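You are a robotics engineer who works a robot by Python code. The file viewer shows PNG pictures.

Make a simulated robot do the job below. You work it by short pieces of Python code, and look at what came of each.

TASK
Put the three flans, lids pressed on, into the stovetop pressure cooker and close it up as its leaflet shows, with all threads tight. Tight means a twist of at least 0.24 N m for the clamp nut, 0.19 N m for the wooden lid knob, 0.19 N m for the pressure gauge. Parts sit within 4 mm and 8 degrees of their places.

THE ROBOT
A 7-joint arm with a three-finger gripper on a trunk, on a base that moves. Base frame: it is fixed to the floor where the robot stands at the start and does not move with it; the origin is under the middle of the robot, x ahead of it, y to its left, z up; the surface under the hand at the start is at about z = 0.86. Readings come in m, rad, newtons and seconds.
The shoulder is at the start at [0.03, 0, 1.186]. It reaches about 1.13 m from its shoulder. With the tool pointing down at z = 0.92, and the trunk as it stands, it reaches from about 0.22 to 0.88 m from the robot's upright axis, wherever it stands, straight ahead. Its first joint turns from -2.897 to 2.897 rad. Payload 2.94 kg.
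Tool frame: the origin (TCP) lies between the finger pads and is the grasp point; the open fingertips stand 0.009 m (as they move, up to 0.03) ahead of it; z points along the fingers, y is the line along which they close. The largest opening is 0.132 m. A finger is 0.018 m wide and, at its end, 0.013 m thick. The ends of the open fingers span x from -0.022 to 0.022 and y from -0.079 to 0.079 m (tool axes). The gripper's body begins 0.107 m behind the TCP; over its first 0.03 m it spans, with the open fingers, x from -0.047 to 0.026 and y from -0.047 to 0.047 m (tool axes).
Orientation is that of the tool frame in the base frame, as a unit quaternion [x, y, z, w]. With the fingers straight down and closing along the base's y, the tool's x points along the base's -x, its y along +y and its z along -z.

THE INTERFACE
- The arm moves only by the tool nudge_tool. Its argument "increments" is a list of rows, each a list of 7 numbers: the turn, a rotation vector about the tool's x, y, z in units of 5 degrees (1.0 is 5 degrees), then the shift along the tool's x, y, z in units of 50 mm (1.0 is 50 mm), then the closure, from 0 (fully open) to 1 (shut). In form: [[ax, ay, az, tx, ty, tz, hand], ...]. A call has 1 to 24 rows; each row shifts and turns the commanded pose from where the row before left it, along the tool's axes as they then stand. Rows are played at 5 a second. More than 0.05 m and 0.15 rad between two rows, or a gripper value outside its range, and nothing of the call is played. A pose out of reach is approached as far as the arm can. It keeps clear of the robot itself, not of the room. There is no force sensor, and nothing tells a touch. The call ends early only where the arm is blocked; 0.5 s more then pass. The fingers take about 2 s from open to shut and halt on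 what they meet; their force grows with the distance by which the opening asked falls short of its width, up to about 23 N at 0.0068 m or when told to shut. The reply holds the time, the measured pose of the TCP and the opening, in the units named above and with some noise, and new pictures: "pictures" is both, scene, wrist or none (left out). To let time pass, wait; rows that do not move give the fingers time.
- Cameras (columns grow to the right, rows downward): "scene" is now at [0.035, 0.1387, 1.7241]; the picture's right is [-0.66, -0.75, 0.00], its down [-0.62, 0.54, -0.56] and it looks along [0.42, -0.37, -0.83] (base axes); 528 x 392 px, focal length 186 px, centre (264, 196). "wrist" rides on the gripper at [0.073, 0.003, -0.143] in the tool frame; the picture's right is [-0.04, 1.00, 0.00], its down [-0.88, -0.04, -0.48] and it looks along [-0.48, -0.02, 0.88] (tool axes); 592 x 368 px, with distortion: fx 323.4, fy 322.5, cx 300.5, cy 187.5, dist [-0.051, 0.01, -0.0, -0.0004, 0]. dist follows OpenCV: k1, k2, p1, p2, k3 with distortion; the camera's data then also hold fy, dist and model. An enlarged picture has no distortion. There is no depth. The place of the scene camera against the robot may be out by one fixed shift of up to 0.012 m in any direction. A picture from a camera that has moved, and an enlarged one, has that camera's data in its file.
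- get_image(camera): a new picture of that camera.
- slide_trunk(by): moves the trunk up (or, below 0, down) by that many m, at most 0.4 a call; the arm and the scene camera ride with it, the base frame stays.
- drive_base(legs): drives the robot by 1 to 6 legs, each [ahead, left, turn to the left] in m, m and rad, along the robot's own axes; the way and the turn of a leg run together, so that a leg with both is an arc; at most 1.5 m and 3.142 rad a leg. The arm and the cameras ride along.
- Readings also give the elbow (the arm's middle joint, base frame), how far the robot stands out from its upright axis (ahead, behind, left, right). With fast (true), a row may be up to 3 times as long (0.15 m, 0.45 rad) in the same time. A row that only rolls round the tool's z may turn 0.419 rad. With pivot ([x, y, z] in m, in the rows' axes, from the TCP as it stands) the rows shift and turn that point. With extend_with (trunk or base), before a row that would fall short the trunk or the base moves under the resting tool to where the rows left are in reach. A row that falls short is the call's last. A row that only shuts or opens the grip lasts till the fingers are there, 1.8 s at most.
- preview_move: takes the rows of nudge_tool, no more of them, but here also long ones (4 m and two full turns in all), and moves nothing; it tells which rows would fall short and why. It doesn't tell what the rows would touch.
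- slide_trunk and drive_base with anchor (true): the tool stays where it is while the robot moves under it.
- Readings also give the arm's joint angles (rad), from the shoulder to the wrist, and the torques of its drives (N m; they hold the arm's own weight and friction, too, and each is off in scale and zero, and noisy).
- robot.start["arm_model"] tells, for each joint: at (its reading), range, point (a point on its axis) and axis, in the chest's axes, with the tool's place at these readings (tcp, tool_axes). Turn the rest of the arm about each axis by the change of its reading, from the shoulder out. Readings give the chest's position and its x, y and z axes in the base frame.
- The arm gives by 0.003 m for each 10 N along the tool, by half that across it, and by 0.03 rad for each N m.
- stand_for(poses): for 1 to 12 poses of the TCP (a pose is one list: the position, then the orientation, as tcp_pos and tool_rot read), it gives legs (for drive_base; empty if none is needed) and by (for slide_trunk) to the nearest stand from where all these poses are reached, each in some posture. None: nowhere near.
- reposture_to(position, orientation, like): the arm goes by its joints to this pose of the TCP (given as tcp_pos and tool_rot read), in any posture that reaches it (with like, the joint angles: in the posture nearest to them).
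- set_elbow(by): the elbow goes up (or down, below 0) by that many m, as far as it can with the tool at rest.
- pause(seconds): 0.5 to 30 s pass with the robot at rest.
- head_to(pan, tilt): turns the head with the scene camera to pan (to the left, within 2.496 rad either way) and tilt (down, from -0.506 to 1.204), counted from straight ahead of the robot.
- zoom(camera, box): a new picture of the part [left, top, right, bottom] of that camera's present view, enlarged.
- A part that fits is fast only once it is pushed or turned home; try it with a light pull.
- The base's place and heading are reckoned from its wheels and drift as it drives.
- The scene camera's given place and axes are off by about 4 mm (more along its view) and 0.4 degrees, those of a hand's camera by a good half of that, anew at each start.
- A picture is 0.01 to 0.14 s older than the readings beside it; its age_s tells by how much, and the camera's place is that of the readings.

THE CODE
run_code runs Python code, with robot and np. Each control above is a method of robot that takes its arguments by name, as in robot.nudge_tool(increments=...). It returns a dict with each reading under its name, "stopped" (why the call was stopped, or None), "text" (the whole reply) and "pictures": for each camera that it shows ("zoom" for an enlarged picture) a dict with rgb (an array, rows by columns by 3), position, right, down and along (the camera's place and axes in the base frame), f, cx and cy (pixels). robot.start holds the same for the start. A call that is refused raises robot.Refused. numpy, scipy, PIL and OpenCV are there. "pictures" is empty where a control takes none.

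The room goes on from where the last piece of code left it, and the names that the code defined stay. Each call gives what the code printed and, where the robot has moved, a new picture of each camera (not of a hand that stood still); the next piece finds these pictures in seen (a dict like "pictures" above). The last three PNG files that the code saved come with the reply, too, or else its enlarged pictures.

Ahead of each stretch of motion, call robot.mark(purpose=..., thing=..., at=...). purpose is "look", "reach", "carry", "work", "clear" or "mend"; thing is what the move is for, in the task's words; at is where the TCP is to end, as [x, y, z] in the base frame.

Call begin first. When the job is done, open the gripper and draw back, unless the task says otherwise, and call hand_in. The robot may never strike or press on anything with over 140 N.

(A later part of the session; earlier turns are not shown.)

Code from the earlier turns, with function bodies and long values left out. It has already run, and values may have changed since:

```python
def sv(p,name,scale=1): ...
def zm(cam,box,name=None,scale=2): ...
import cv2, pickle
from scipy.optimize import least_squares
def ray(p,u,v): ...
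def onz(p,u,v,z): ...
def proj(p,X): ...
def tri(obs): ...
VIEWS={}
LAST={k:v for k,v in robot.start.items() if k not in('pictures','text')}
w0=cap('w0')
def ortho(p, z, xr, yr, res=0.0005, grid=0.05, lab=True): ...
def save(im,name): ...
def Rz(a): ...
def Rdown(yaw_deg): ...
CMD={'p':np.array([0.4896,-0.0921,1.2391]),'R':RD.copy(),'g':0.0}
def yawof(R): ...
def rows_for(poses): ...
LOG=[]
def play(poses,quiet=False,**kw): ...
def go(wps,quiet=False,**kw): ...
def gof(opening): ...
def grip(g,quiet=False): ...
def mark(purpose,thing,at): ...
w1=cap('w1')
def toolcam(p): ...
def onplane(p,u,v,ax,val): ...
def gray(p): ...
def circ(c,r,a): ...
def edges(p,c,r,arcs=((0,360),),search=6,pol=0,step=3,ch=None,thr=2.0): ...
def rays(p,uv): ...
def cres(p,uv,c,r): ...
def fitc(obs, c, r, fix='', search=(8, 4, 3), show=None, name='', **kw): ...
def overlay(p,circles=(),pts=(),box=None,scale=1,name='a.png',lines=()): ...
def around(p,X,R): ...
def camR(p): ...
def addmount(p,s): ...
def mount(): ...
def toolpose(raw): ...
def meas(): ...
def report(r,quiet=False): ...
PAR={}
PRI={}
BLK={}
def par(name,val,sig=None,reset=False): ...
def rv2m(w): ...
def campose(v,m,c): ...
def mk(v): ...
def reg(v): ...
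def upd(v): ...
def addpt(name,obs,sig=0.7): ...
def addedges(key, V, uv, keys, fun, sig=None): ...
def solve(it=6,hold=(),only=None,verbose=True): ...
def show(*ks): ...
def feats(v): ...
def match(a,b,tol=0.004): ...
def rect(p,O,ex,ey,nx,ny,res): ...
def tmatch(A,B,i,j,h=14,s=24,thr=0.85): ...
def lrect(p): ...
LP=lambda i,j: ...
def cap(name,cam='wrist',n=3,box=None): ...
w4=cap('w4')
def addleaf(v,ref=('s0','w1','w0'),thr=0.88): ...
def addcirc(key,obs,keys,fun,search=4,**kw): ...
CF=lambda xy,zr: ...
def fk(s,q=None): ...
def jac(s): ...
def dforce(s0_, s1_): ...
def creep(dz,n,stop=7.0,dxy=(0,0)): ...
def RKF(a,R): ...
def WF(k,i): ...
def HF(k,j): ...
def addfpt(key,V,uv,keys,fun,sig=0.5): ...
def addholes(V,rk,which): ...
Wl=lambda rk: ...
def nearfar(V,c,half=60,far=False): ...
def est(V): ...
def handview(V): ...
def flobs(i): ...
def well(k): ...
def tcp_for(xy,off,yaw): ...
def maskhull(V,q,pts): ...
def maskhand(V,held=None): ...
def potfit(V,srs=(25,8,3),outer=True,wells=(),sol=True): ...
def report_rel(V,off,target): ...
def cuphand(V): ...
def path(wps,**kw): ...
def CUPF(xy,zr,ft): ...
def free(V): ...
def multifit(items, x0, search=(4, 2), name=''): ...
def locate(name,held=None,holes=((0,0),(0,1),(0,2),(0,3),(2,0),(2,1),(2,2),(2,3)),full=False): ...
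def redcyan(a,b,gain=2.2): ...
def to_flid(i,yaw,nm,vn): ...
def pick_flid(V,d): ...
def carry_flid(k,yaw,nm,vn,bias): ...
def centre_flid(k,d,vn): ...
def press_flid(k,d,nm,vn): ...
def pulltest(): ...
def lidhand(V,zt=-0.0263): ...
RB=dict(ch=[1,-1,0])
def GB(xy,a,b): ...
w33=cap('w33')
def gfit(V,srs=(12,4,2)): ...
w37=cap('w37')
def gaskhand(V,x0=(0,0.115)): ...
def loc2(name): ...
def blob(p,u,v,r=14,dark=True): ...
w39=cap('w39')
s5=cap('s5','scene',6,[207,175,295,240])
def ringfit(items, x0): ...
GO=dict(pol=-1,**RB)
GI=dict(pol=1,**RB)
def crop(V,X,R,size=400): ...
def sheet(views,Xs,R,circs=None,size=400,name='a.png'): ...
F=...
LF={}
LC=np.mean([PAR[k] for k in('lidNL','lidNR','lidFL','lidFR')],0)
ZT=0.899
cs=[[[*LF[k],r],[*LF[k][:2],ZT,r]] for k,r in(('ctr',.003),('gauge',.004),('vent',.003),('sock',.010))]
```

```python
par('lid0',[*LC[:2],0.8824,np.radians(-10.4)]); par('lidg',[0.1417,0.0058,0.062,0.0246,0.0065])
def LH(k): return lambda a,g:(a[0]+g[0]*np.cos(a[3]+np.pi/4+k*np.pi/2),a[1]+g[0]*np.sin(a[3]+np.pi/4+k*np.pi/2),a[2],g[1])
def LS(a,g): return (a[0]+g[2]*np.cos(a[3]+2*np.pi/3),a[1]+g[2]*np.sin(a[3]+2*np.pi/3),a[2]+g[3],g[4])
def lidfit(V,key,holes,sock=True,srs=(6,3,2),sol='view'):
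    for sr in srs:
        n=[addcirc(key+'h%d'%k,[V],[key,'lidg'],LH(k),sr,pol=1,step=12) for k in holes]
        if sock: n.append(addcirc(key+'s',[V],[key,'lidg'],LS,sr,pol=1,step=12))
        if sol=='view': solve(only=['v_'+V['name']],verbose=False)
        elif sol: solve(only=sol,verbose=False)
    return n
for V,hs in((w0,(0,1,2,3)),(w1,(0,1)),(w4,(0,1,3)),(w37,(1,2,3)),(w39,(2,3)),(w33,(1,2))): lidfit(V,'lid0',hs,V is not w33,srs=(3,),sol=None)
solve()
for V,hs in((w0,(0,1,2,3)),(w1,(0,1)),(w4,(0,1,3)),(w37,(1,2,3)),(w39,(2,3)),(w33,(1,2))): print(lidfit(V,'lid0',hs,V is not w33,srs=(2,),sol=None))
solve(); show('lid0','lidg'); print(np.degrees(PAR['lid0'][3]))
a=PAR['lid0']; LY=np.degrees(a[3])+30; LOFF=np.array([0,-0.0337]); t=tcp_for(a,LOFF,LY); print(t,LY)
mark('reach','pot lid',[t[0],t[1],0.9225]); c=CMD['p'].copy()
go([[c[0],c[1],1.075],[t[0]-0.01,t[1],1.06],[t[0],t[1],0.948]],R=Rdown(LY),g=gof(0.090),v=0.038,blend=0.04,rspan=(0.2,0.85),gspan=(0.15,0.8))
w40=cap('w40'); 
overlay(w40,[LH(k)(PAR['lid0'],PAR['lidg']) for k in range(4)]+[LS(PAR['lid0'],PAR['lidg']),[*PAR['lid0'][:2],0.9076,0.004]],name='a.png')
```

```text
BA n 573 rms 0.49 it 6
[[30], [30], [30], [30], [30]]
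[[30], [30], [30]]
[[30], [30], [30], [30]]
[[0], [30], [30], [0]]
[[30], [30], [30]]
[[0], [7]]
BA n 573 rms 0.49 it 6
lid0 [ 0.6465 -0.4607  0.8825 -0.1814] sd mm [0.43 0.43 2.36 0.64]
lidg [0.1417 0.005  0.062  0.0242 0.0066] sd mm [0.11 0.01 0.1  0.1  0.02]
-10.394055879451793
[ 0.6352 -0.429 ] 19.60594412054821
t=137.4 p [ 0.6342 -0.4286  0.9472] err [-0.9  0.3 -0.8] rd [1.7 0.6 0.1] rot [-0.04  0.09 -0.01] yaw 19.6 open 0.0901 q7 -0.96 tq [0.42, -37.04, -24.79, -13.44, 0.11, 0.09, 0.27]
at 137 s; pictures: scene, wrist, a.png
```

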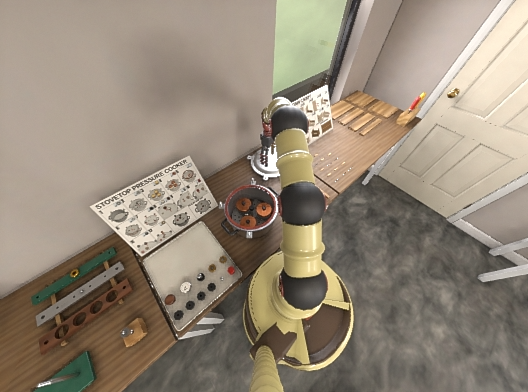

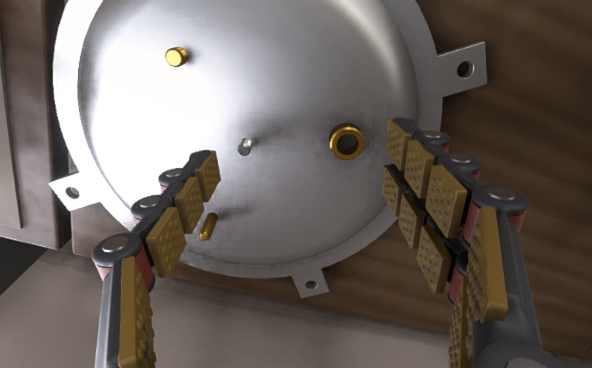

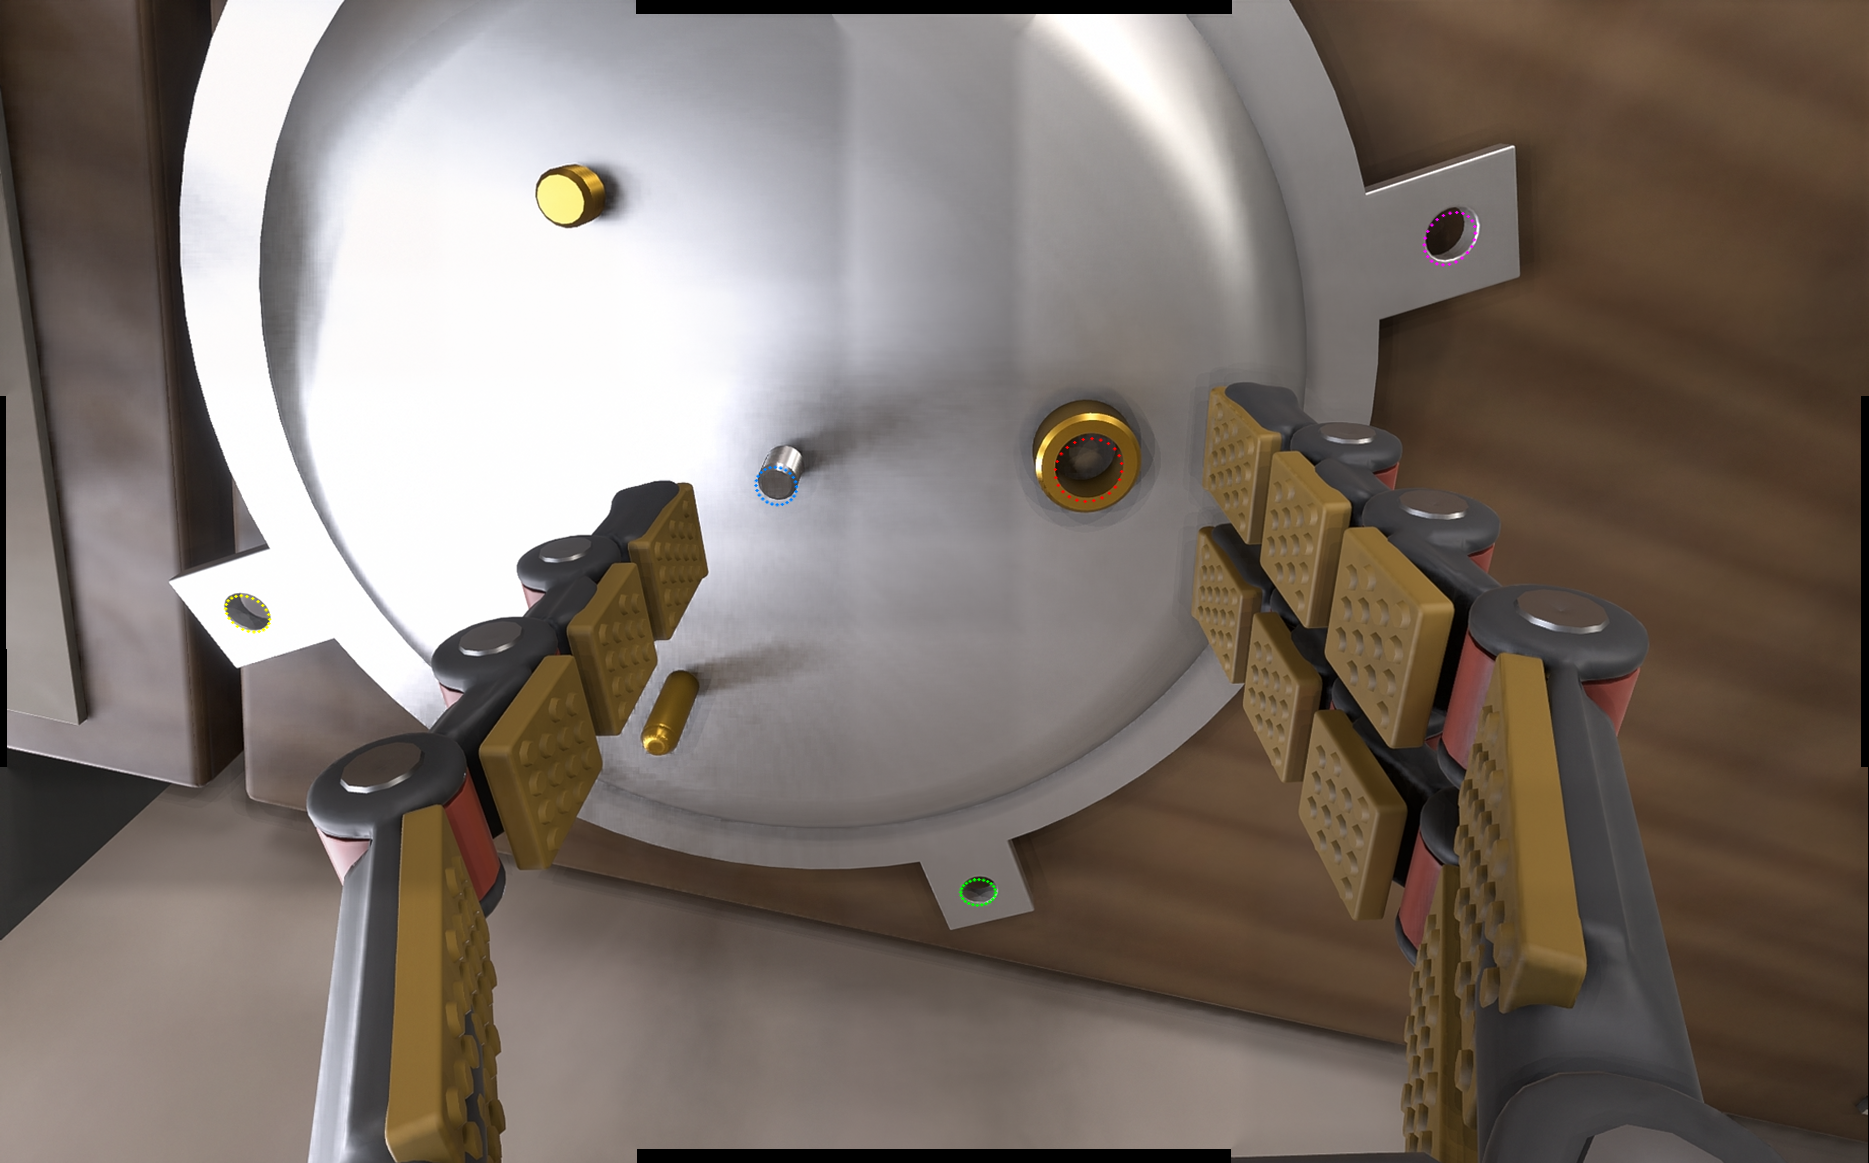

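```python
print(lidfit(w40,'lid0',(0,1,3),srs=(7,3,2))); solve(); show('lid0','lidg','v_w40')
d=report_rel(w40,LOFF,PAR['lid0'])
ez=est(w40)[0][2]-CMD['p'][2]; c=CMD['p']+[d[0]*.7,d[1]*.7,0]; c[2]=0.9227-ez; ref=dict(LAST)
go([c],g=gof(0.084),v=0.01); print(dforce(ref,LAST))
w41=cap('w41'); print(lidfit(w41,'lid0',(0,1,3),srs=(7,3,2))); d=report_rel(w41,LOFF,PAR['lid0'])
L0=lambda key:[LH(k)(PAR[key],PAR['lidg']) for k in range(4)]+[LS(PAR[key],PAR['lidg']),[*PAR[key][:2],PAR[key][2]+0.0251,0.004],[*PAR[key][:2],PAR[key][2]+0.015,0.004]]
overlay(w41,L0('lid0'),box=[500,250,1400,800],scale=2,name='a.png')
```

```text
[[30], [30], [30], [30]]
BA n 579 rms 0.5 it 6
lid0 [ 0.6463 -0.4607  0.8826 -0.1816] sd mm [0.42 0.41 2.35 0.61]
lidg [0.1417 0.005  0.062  0.0241 0.0067] sd mm [0.1  0.01 0.06 0.05 0.02]
v_w40 [-0.2   0.4   0.23] [-0.097  0.026  0.09 ] sd [0.3  0.25 0.21] [0.026 0.029 0.02 ]
tool [ 0.6349 -0.4285  0.9473] tool-cmd mm [-0.2   0.44 -0.71] tilt [ 0.05  0.02 -0.07] needed shift mm [ 0.12 -0.38]
t=138.8 p [ 0.6343 -0.4289  0.9216] err [-1.   0.4 -1.8] rd [-0.5 -1.   2. ] rot [ 0.11  0.12 -0.02] yaw 19.6 open 0.0850 q7 -0.96 tq [1.02, -36.92, -23.51, -12.0, 0.13, 0.02, 0.21] 
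[0.8209 0.1266 1.4627]
[[30], [30], [30], [30]]
tool [ 0.6335 -0.4297  0.9219] tool-cmd mm [-1.72 -0.47 -1.54] tilt [ 0.11  0.07 -0.09] needed shift mm [1.56 0.79]
at 139 s; pictures: scene, wrist, a.png
```

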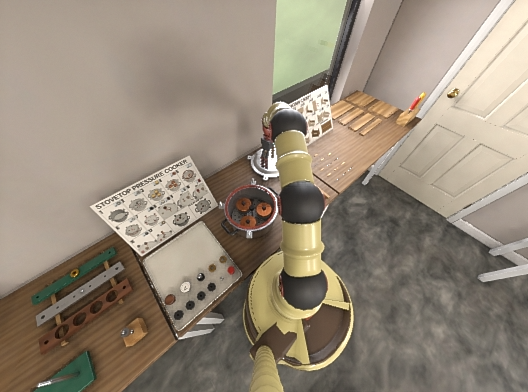

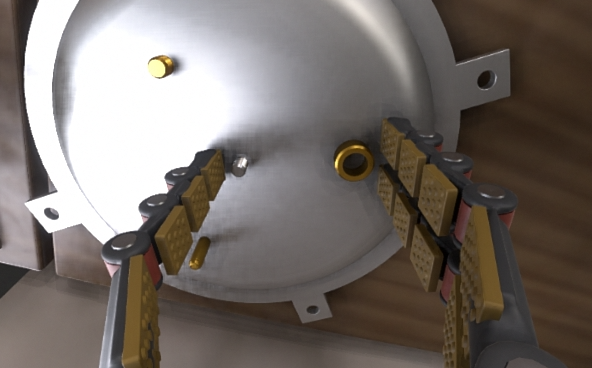

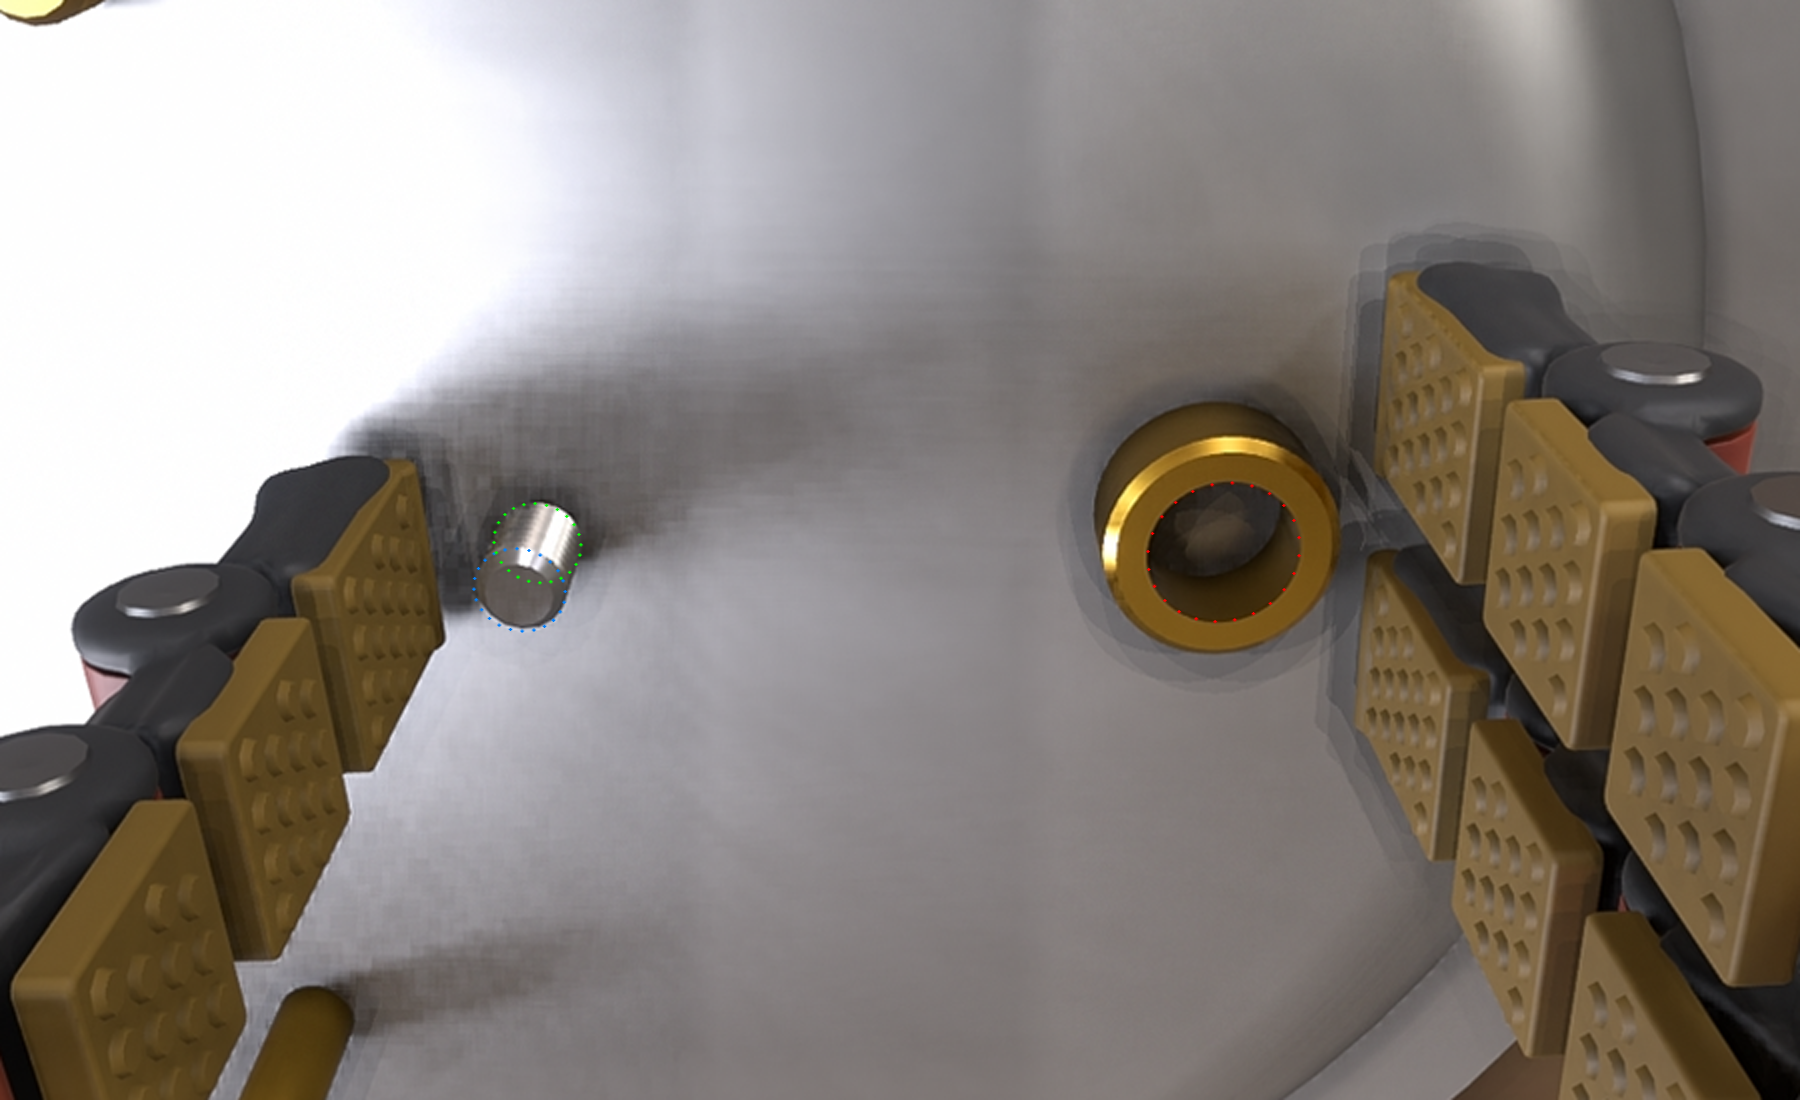

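```python
c=CMD['p']+[0.0012,0.0006,0.0004]
play([(c,CMD['R'],CMD['g']),(c,CMD['R'],gof(0.066))])
w42=cap('w42'); overlay(w42,L0('lid0'),name='a.png')
```

```text
t=139.9 p [ 0.634  -0.4292  0.9233] err [-2.4 -0.6 -0.5] rd [ 0.1  0.4 -0.5] rot [ 0.19  0.17 -0.04] yaw 19.6 open 0.0751 q7 -0.96 tq [1.07, -36.09, -24.66, -13.49, -0.14, -0.17, 0.21]
at 140 s; pictures: scene, wrist, a.png
```

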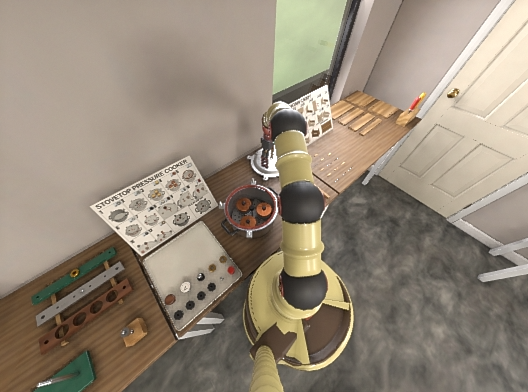

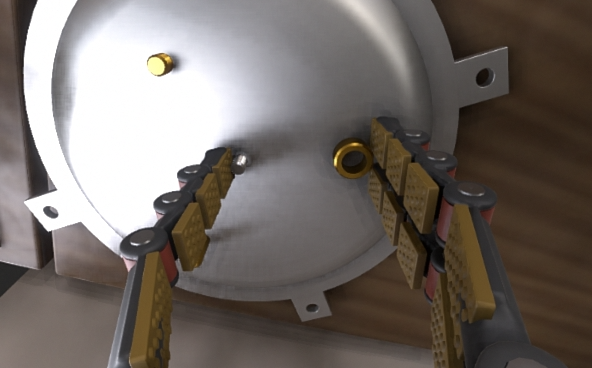

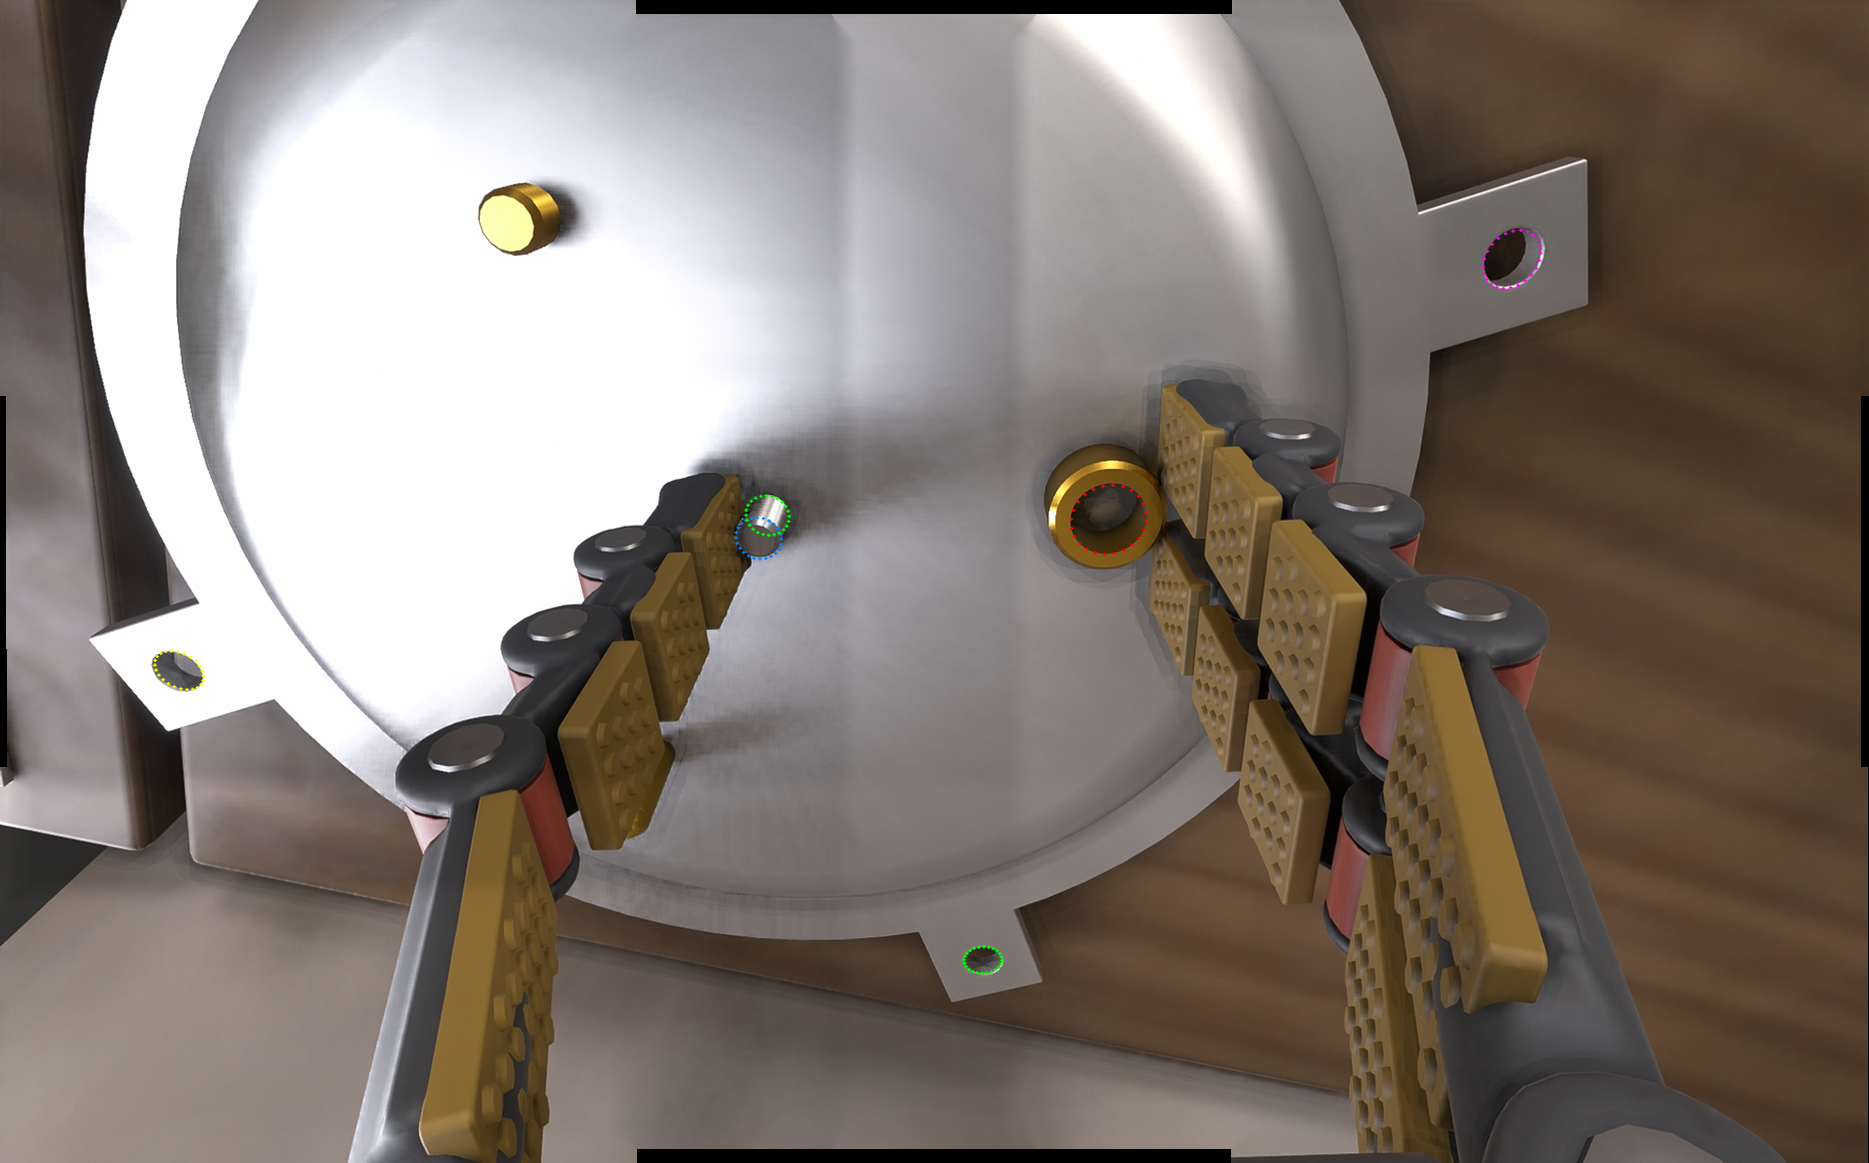

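```python
mark('carry','pot lid',[0.403,-0.095,1.034])
ref=dict(LAST); c=CMD['p'].copy(); go([[c[0],c[1],0.948]],g=1.0,gspan=(0,0.1),v=0.008); print(dforce(ref,LAST))
w43=cap('w43'); save(redcyan(w42,w43,1.0),'a.png')
```

```text
t=142.4 p [ 0.6346 -0.4291  0.9469] err [-1.9 -0.5 -1.1] rd [ 0.8 -0.4  0.6] rot [ 0.13  0.   -0.03] yaw 19.6 open 0.0000 q7 -0.96 tq [1.05, -36.88, -24.68, -12.99, 0.05, -0.08, 0.2] 
[ 0.4933 -0.6532 -0.6086]
at 142 s; pictures: scene, wrist, a.png
```

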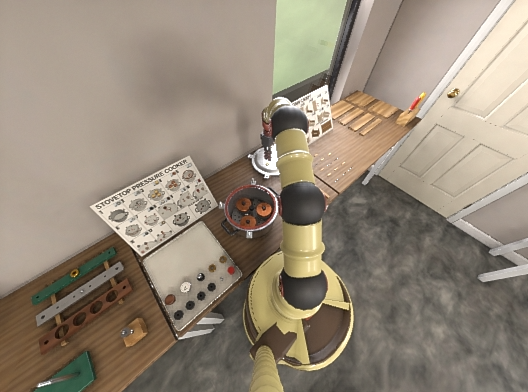

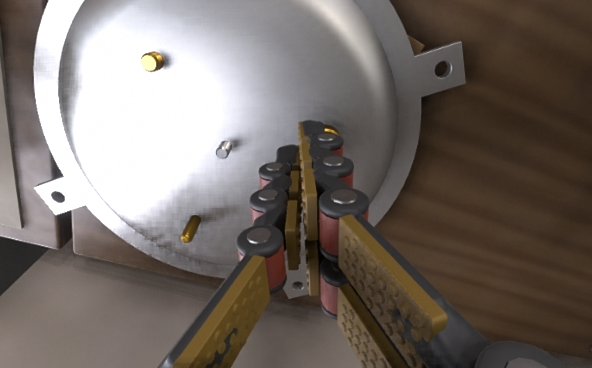

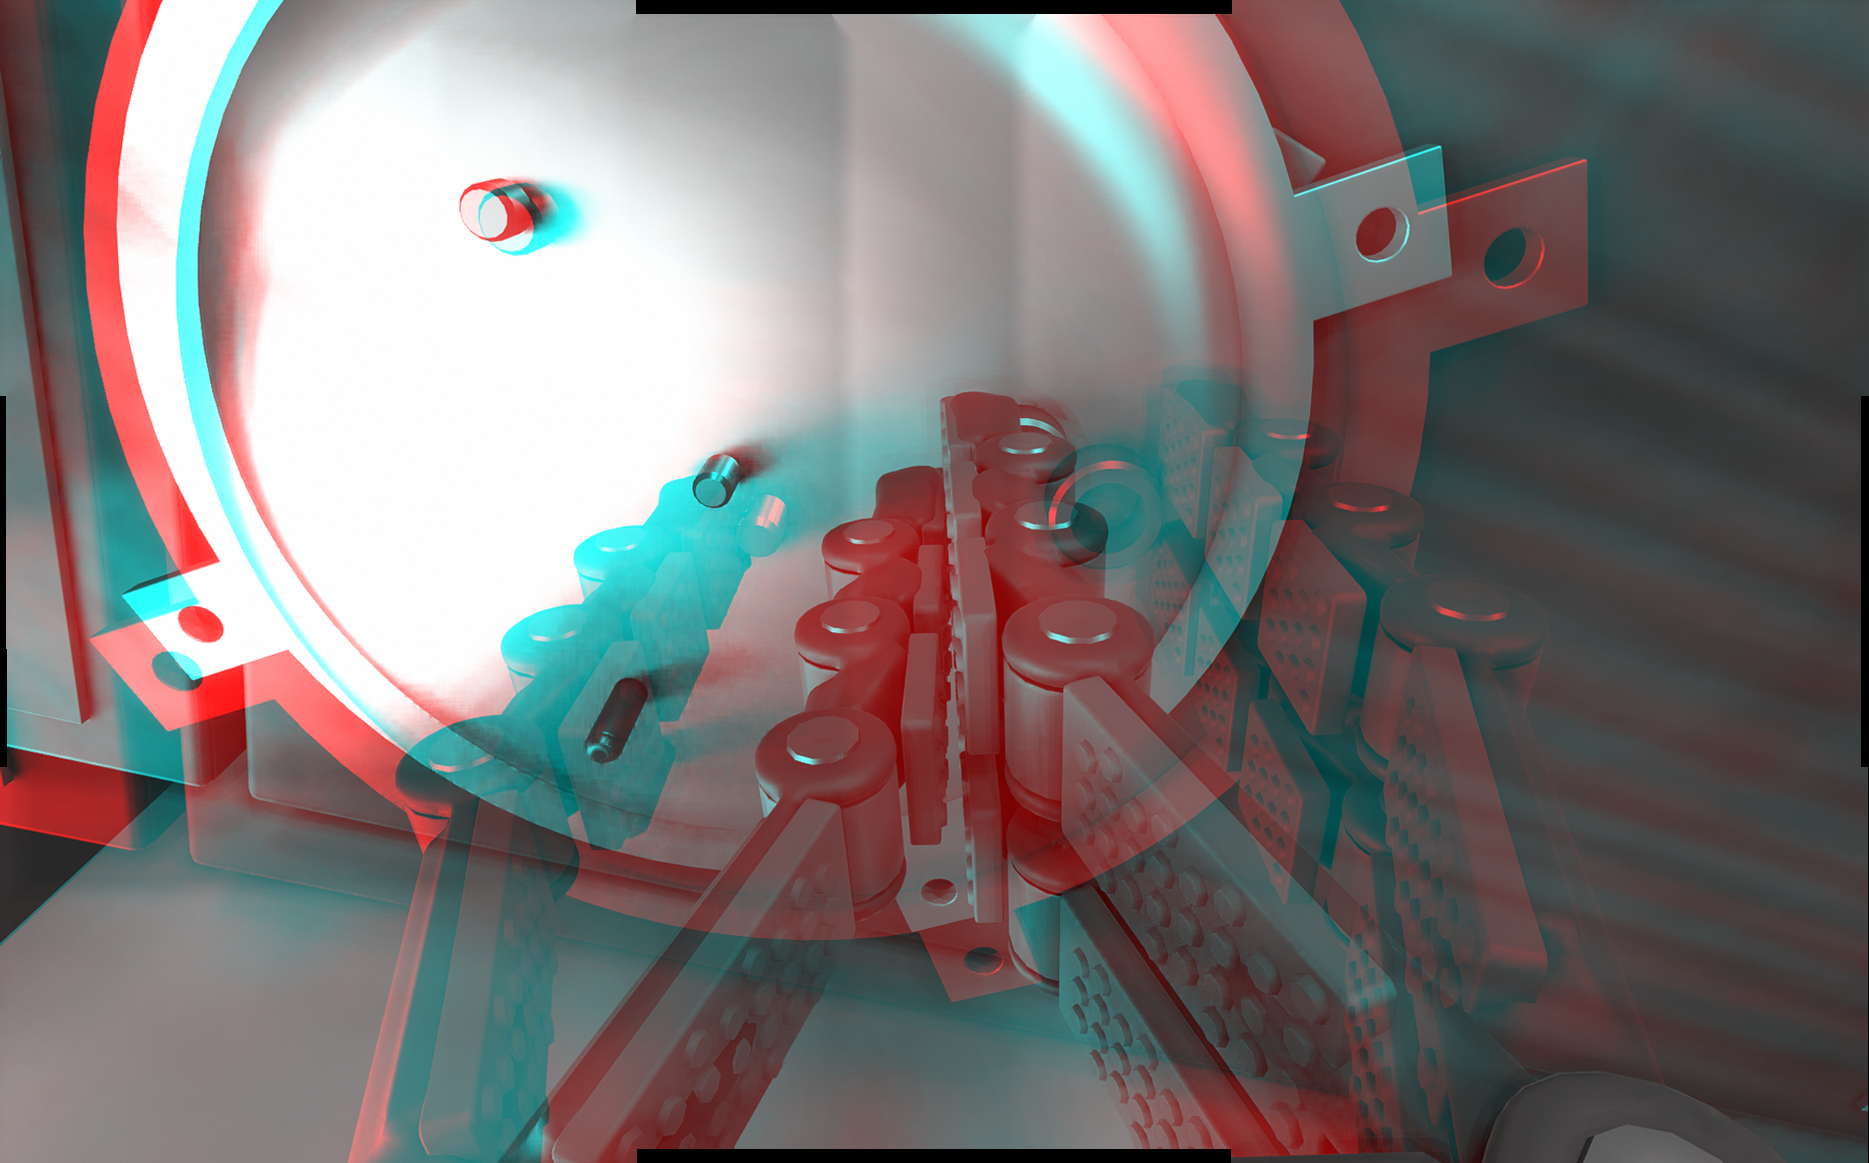

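```python
h=handview(w1); TZ=[]
for o,u,v in [(132,376,604),(89.7,565,549),(70.8,636,538),(54.6,689,530),(33.9,756,526),(18.8,809,526),(11.2,832,528),(0,869,531)]:
    X=onplane(h,u,v,0,-0.0105); print(o,X); TZ.append((o,X[2]))
h=handview(w41)
for u,v in [(1390,275),(1378,470),(1368,560),(1355,720),(413,463),(444,640)]: print(onplane(h,500+u/2,250+v/2,2,-0.0205))
a=[onz(w43,u,v,0.8826) for u,v in [(938,891),(1383,234),(201,624)]]; print(a)
c=(a[1]+a[2])/2; par('lid1',[c[0],c[1],0.8826,np.arctan2(*(a[1]-a[2])[1::-1])-np.radians(135)],reset=True); PRI['lid1']=(PAR['lid1'].copy(),np.array([1,1,0.0003,1]))
print(lidfit(w43,'lid1',(0,1,3),False,sol=['lid1','v_w43'])); print(PAR['lid1'],np.degrees(PAR['lid1'][3]),PAR['lid1']-PAR['lid0'],PAR['v_w43'])
overlay(w43,L0('lid1'),name='a.png')
s6=cap('s6','scene',6,[235,135,315,190]); sv(s6,'b.png',2)
```

```text
132 [-0.0105 -0.0769  0.0259]
89.7 [-0.0105 -0.0565  0.0109]
70.8 [-0.0105 -0.0467  0.008 ]
54.6 [-0.0105 -0.0392  0.0059]
33.9 [-0.0105 -0.0291  0.0055]
18.8 [-0.0105 -0.0209  0.0064]
11.2 [-0.0105 -0.0173  0.0075]
0 [-0.0105 -0.0116  0.0092]
[-0.021   0.0426 -0.0205]
[-0.0033  0.0429 -0.0205]
[ 0.0055  0.0426 -0.0205]
[ 0.0222  0.0425 -0.0205]
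[-0.008  -0.0426 -0.0205]
[ 0.0095 -0.0426 -0.0205]
[array([ 0.7664, -0.3917,  0.8826]), array([ 0.5696, -0.3577,  0.8826]), array([ 0.733 , -0.5881,  0.8826])]
[[30], [30], [30]]
[ 0.6519 -0.4734  0.8825 -0.168 ] -9.623508869600833 [ 0.0056 -0.0127 -0.0001  0.0136] [ 0.      0.0003 -0.0005 -0.0008 -0.0005 -0.0003]
at 142 s; pictures: a.png, b.png
```

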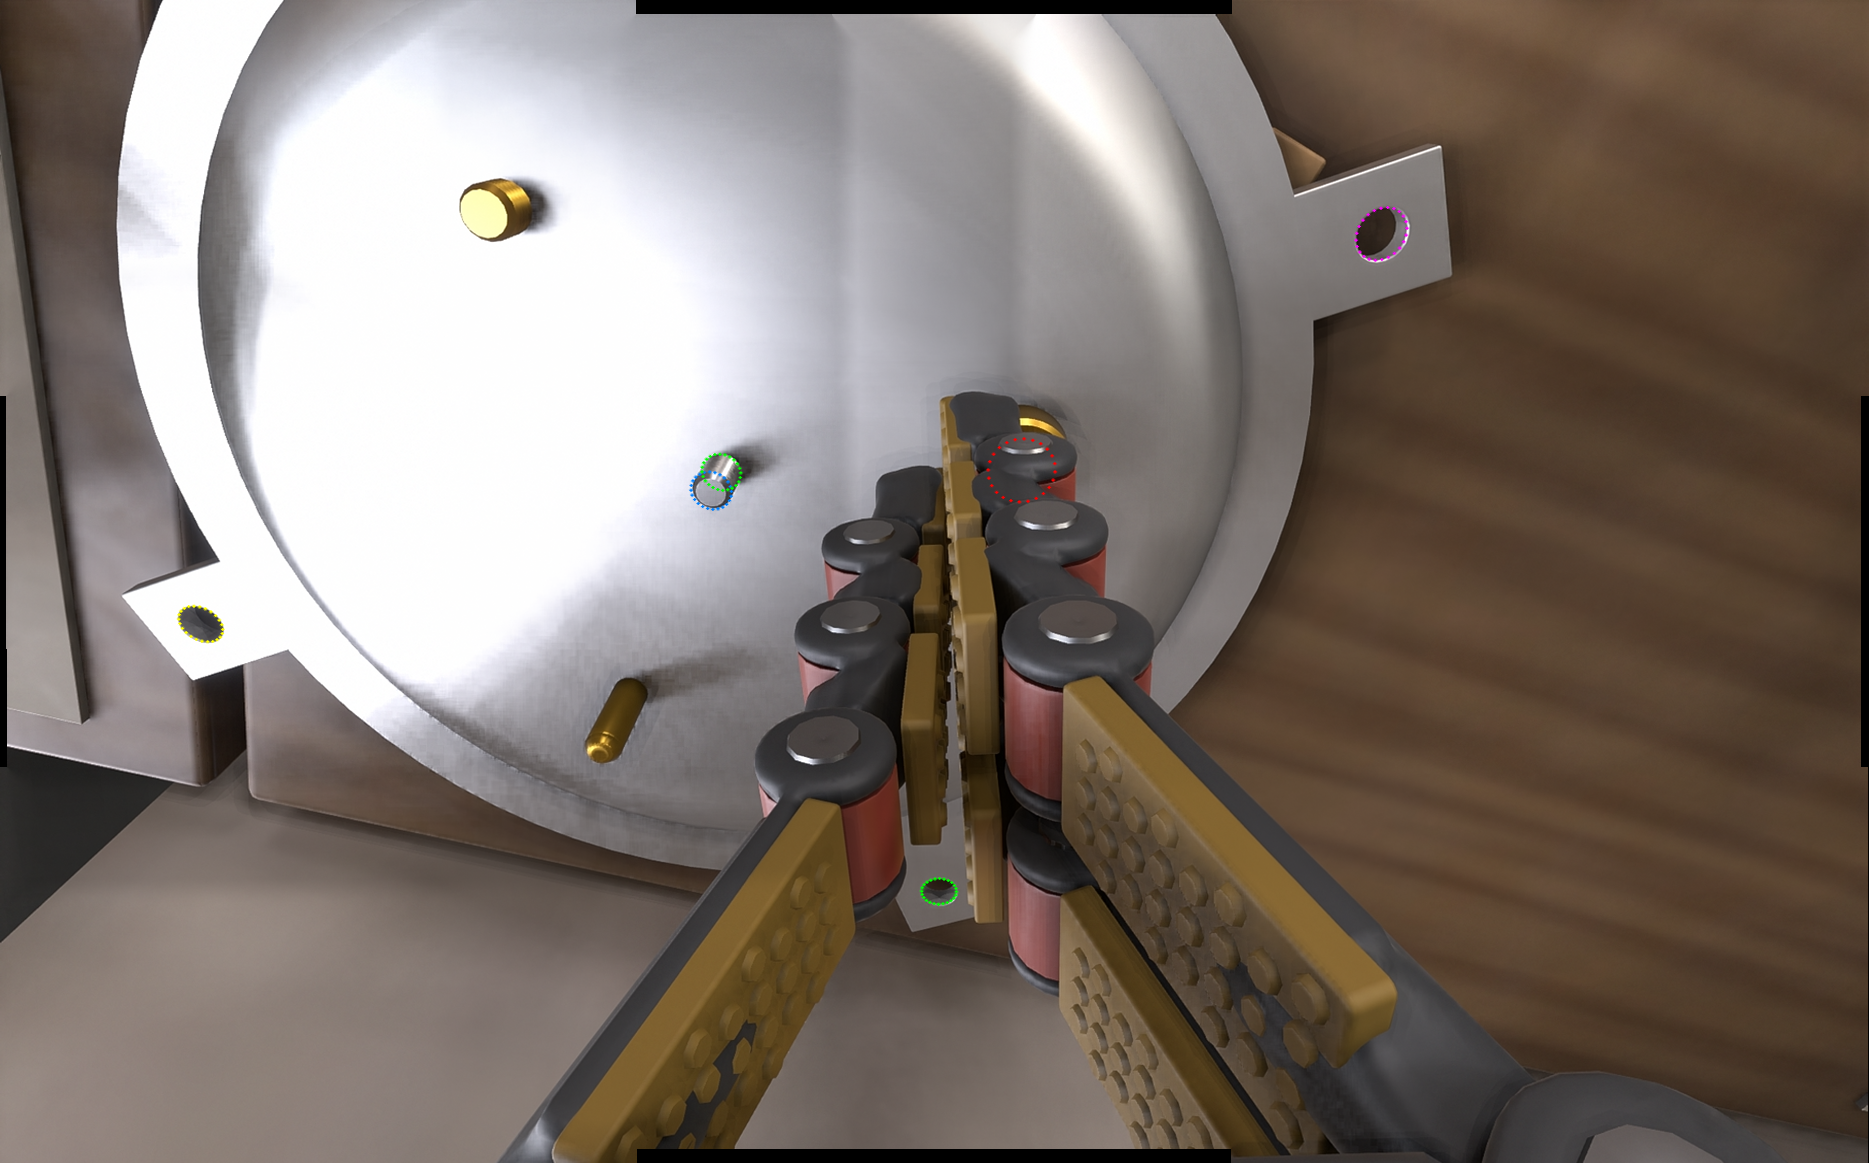

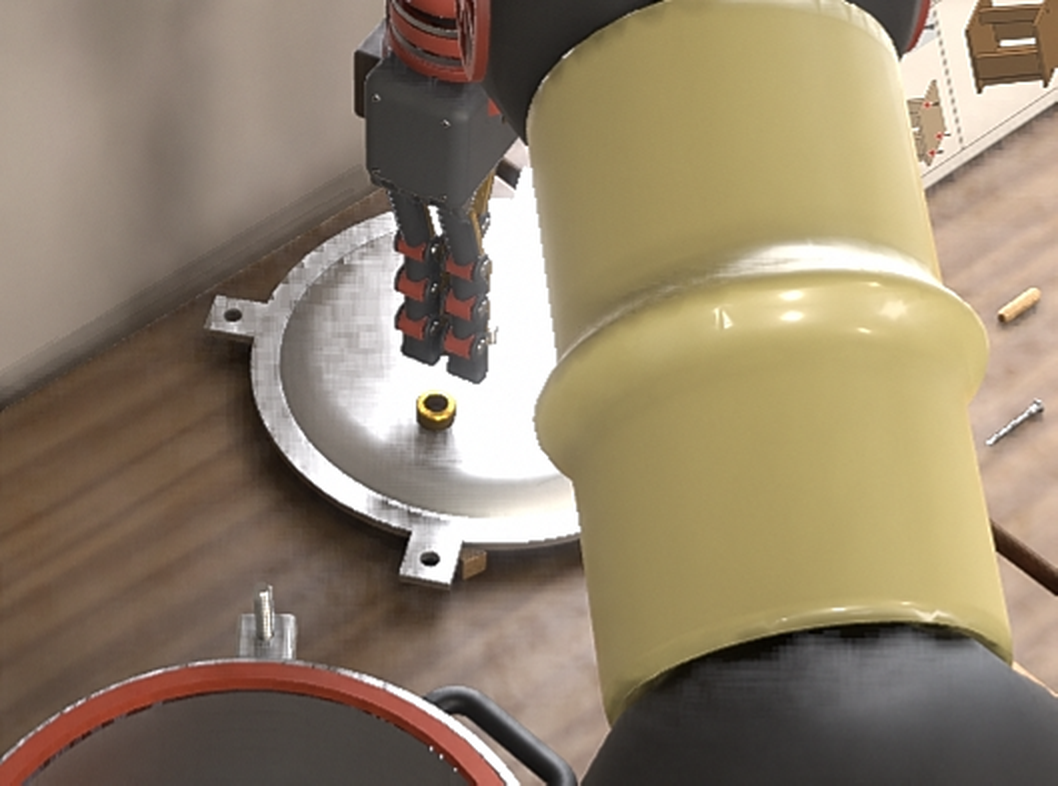

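```python
def feat(s):
    q=s['joint angles']; a=np.cumsum(q[1:4]); return np.r_[np.sin(a),np.cos(a),1.]
for i,(s,c,p,R) in enumerate(LOG): s['_i']=i
T=np.array([l[0]['clock'] for l in LOG]); OP=np.array([l[0]['opening'] for l in LOG]); G=np.array([l[1]['g'] for l in LOG]); EZ=np.array([l[2][2]-l[1]['p'][2] for l in LOG])
heavy=((T>6)&(T<15))|((T>28)&(T<31.2))|((T>45)&(T<48.5))|((T>61)&(T<64.5))
ok=~heavy&(EZ<0.0014)&~((T>80.9)&(T<86))&~((T>99)&(T<102))&~((T>116)&(T<120))
Fm=np.array([feat(l[0]) for l in LOG]); TQ=np.array([l[0]['joint torques'] for l in LOG])
GM={}
for j,cols in((1,[0,1,2,3,4,5,6]),(2,[1,2,4,5,6]),(3,[2,5,6])):
    A=Fm[ok][:,cols]; w=np.linalg.solve(A.T@A+1e-3*np.eye(len(cols)),A.T@TQ[ok,j]); GM[j]=(cols,w); print(j,w,np.std(A@w-TQ[ok,j]))
print(TQ[ok].mean(0),TQ[ok].std(0))
T0=TQ[ok].mean(0)
def force(s=None):
    s=s or LAST; t=np.array(s['joint torques'])-T0
    for j in GM: t[j]=s['joint torques'][j]-feat(s)[GM[j][0]]@GM[j][1]
    J=jac(s)[:3]; w=np.array([1/.6,1/.8,1/.5,1/.45,1/.12,1/.15,0])
    return -np.linalg.lstsq(J.T*w[:,None],t*w,rcond=None)[0]
for l,h_ in zip(LOG,heavy):
    if h_ or l[0]['clock']>137 or l[2][2]-l[1]['p'][2]>0.003: print(l[0]['clock'],l[0]['opening'],np.round(force(l[0]),1),np.round((l[2]-l[1]['p'])*1e3,1))
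print(np.std([force(l[0]) for l,o in zip(LOG,ok) if o],0))
```

```text
Traceback (most recent call last):
  File "code73", line 4, in <module>
    for i,(s,c,p,R) in enumerate(LOG): s['_i']=i
          ^^^^^^^^^
ValueError: not enough values to unpack (expected 4, got 2)
at 142 s; pictures: none, as the robot has not moved
```

```python
LOG[:]=[l for l in LOG if len(l)==4]
T=np.array([l[0]['clock'] for l in LOG]); EZ=np.array([l[2][2]-l[1]['p'][2] for l in LOG])
heavy=((T>6.5)&(T<15))|((T>28)&(T<31.2))|((T>45)&(T<48.5))|((T>61)&(T<64.5))
ok=~heavy&(EZ<0.0014)&~((T>80.9)&(T<86))&~((T>99)&(T<102))&~((T>116)&(T<120))
Fm=np.array([feat(l[0]) for l in LOG]); TQ=np.array([l[0]['joint torques'] for l in LOG])
GM={}
for j,cols in((1,[0,1,2,3,4,5,6]),(2,[1,2,4,5,6]),(3,[2,5,6])):
    A=Fm[ok][:,cols]; w=np.linalg.solve(A.T@A+1e-3*np.eye(len(cols)),A.T@TQ[ok,j]); GM[j]=(cols,w); print(j,w,np.std(A@w-TQ[ok,j]))
print(TQ[ok].mean(0),TQ[ok].std(0))
T0=TQ[ok].mean(0)
def force(s=None):
    s=s or LAST; t=np.array(s['joint torques'])-T0
    for j in GM: t[j]=s['joint torques'][j]-feat(s)[GM[j][0]]@GM[j][1]
    J=jac(s)[:3]; w=np.array([1/.6,1/.8,1/.5,1/.45,1/.12,1/.15,0])
    return -np.linalg.lstsq(J.T*w[:,None],t*w,rcond=None)[0]
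for l,h_ in zip(LOG,heavy):
    if h_ or l[0]['clock']>137 or l[2][2]-l[1]['p'][2]>0.003: print(l[0]['clock'],l[0]['opening'],np.round(force(l[0]),1),np.round((l[2]-l[1]['p'])*1e3,1))
print(np.std([force(l[0]) for l,o in zip(LOG,ok) if o],0))
```

```text
1 [ -9.808  -17.3511 -11.3447  -4.4111   4.3347  -8.6902  -8.547 ] 0.5484832652710978
2 [-11.4933 -12.6388  -2.6028   0.9079  -1.8703] 0.3627938747478629
3 [-15.382    2.8247   1.3236] 0.35235532303453604
[  0.6993 -24.3026 -20.006   -9.8236   0.0155  -0.0364   0.241 ] [0.4413 6.1804 2.1526 1.6357 0.08   0.1201 0.0551]
10.1 0.026 [ 0.3 -0.3 -2.8] [0.  2.6 0. ]
12.5 0.026 [ 0.1 -0.5 -2.6] [-1.5  0.6 -1.3]
13.1 0.026 [ 0.4 -0.2 -3.1] [ 0.7 -0.1  0. ]
13.7 0.026 [ 0.7  0.2 -4.1] [-1.1  0.3 -1.2]
14.3 0.026 [ 0.5 -0.   2.7] [ 0.4 -0.2  0.7]
29.0 0.0708 [-0.3 -0.5 -2.4] [ 0.8  0.1 -1.4]
30.5 0.0708 [ 0.6  0.2 -2.2] [-0.1  0.4 -0.7]
30.9 0.0708 [-0.1  0.9  2. ] [-0.3 -1.2 -0.1]
45.9 0.0706 [ 0.2  0.4 -3.3] [ 2.1 -1.5 -0.7]
47.4 0.0706 [-0.5 -0.5 -1.5] [ 1.6 -2.7  0.7]
47.9 0.0706 [-1.6 -2.3  0.6] [ 2.1 -1.1  0.9]
62.0 0.0712 [-0.1 -0.6 -2.2] [-2.4  1.  -1.6]
62.7 0.0712 [ 0.  -1.  -2.8] [-2.  -0.8 -0.4]
64.2 0.0712 [ 1.5  0.7 -1. ] [-1.  -0.8  0.1]
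81.6 0.0188 [-0.3 -3.2  7.3] [-0.9 -2.5  3.7]
82.0 0.0188 [-0.8 -0.9 14.5] [-1.  -1.6  6.6]
82.5 0.0188 [-2.2 -1.3 18.4] [-1.6 -1.8  8.9]
83.0 0.0188 [-3.8  0.7 25.5] [ 0.4 -1.9 12.8]
99.4 0.0193 [-4.5  2.1 32.6] [ 0.3 -0.3 11.1]
116.6 0.0192 [-3.3 -0.3 25.9] [ 1.6 -1.3 11. ]
137.4 0.0901 [ 0.1 -0.6 -1.2] [-0.9  0.3 -0.8]
138.8 0.085 [ 0.2 -0.4  0.6] [-1.   0.4 -1.8]
139.9 0.0751 [-0.2  0.9  0. ] [-2.4 -0.6 -0.5]
142.4 0.0 [-0.   0.1 -0.3] [-1.9 -0.5 -1.1]
[0.3672 0.4144 0.7771]
at 142 s; pictures: none, as the robot has not moved
```

```python
a=PAR['lid1']; LOFF=np.array([-0.0057,0.0]); t=tcp_for(a,LOFF,LY)
mark('mend','pot lid, new grip on its centre stud',[t[0],t[1],0.9225])
e=est(w43)[0]-CMD['p']; print(e)
go([[t[0]-e[0]*.7,t[1]-e[1]*.7,0.945],[t[0]-e[0]*.7,t[1]-e[1]*.7,0.9245]],g=gof(0.018),v=0.014,blend=0.015,gspan=(0,0.4)); print(force())
w44=cap('w44'); PRI['lid1']=(PAR['lid1'].copy(),np.array([1,1,0.0003,1]))
print(lidfit(w44,'lid1',(1,3),True,srs=(10,4,2))); solve(only=['lid1','v_w43','v_w44']); d=report_rel(w44,LOFF,PAR['lid1'])
overlay(w44,L0('lid1'),name='a.png'); zm('wrist',[260,110,350,200],'b.png')
```

```text
[-0.0017 -0.0005 -0.0004]
t=144.2 p [ 0.6589 -0.4744  0.9226] err [ 0.4 -3.3 -1.9] rd [-0.6  3.1  0.5] rot [ 0.08  0.12 -0.11] yaw 19.5 open 0.0177 q7 -0.99 tq [0.61, -39.29, -24.77, -14.07, 0.02, -0.05, 0.29] 
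[-0.1885  0.0812 -0.0984]
[[12], [30], [18]]
BA n 16 rms 0.96 it 5
tool [ 0.6582 -0.4735  0.9232] tool-cmd mm [-0.29 -2.38 -1.28] tilt [ 0.12  0.12 -0.1 ] needed shift mm [-0.11  1.04]
at 144 s; pictures: scene, wrist, a.png, b.png
```

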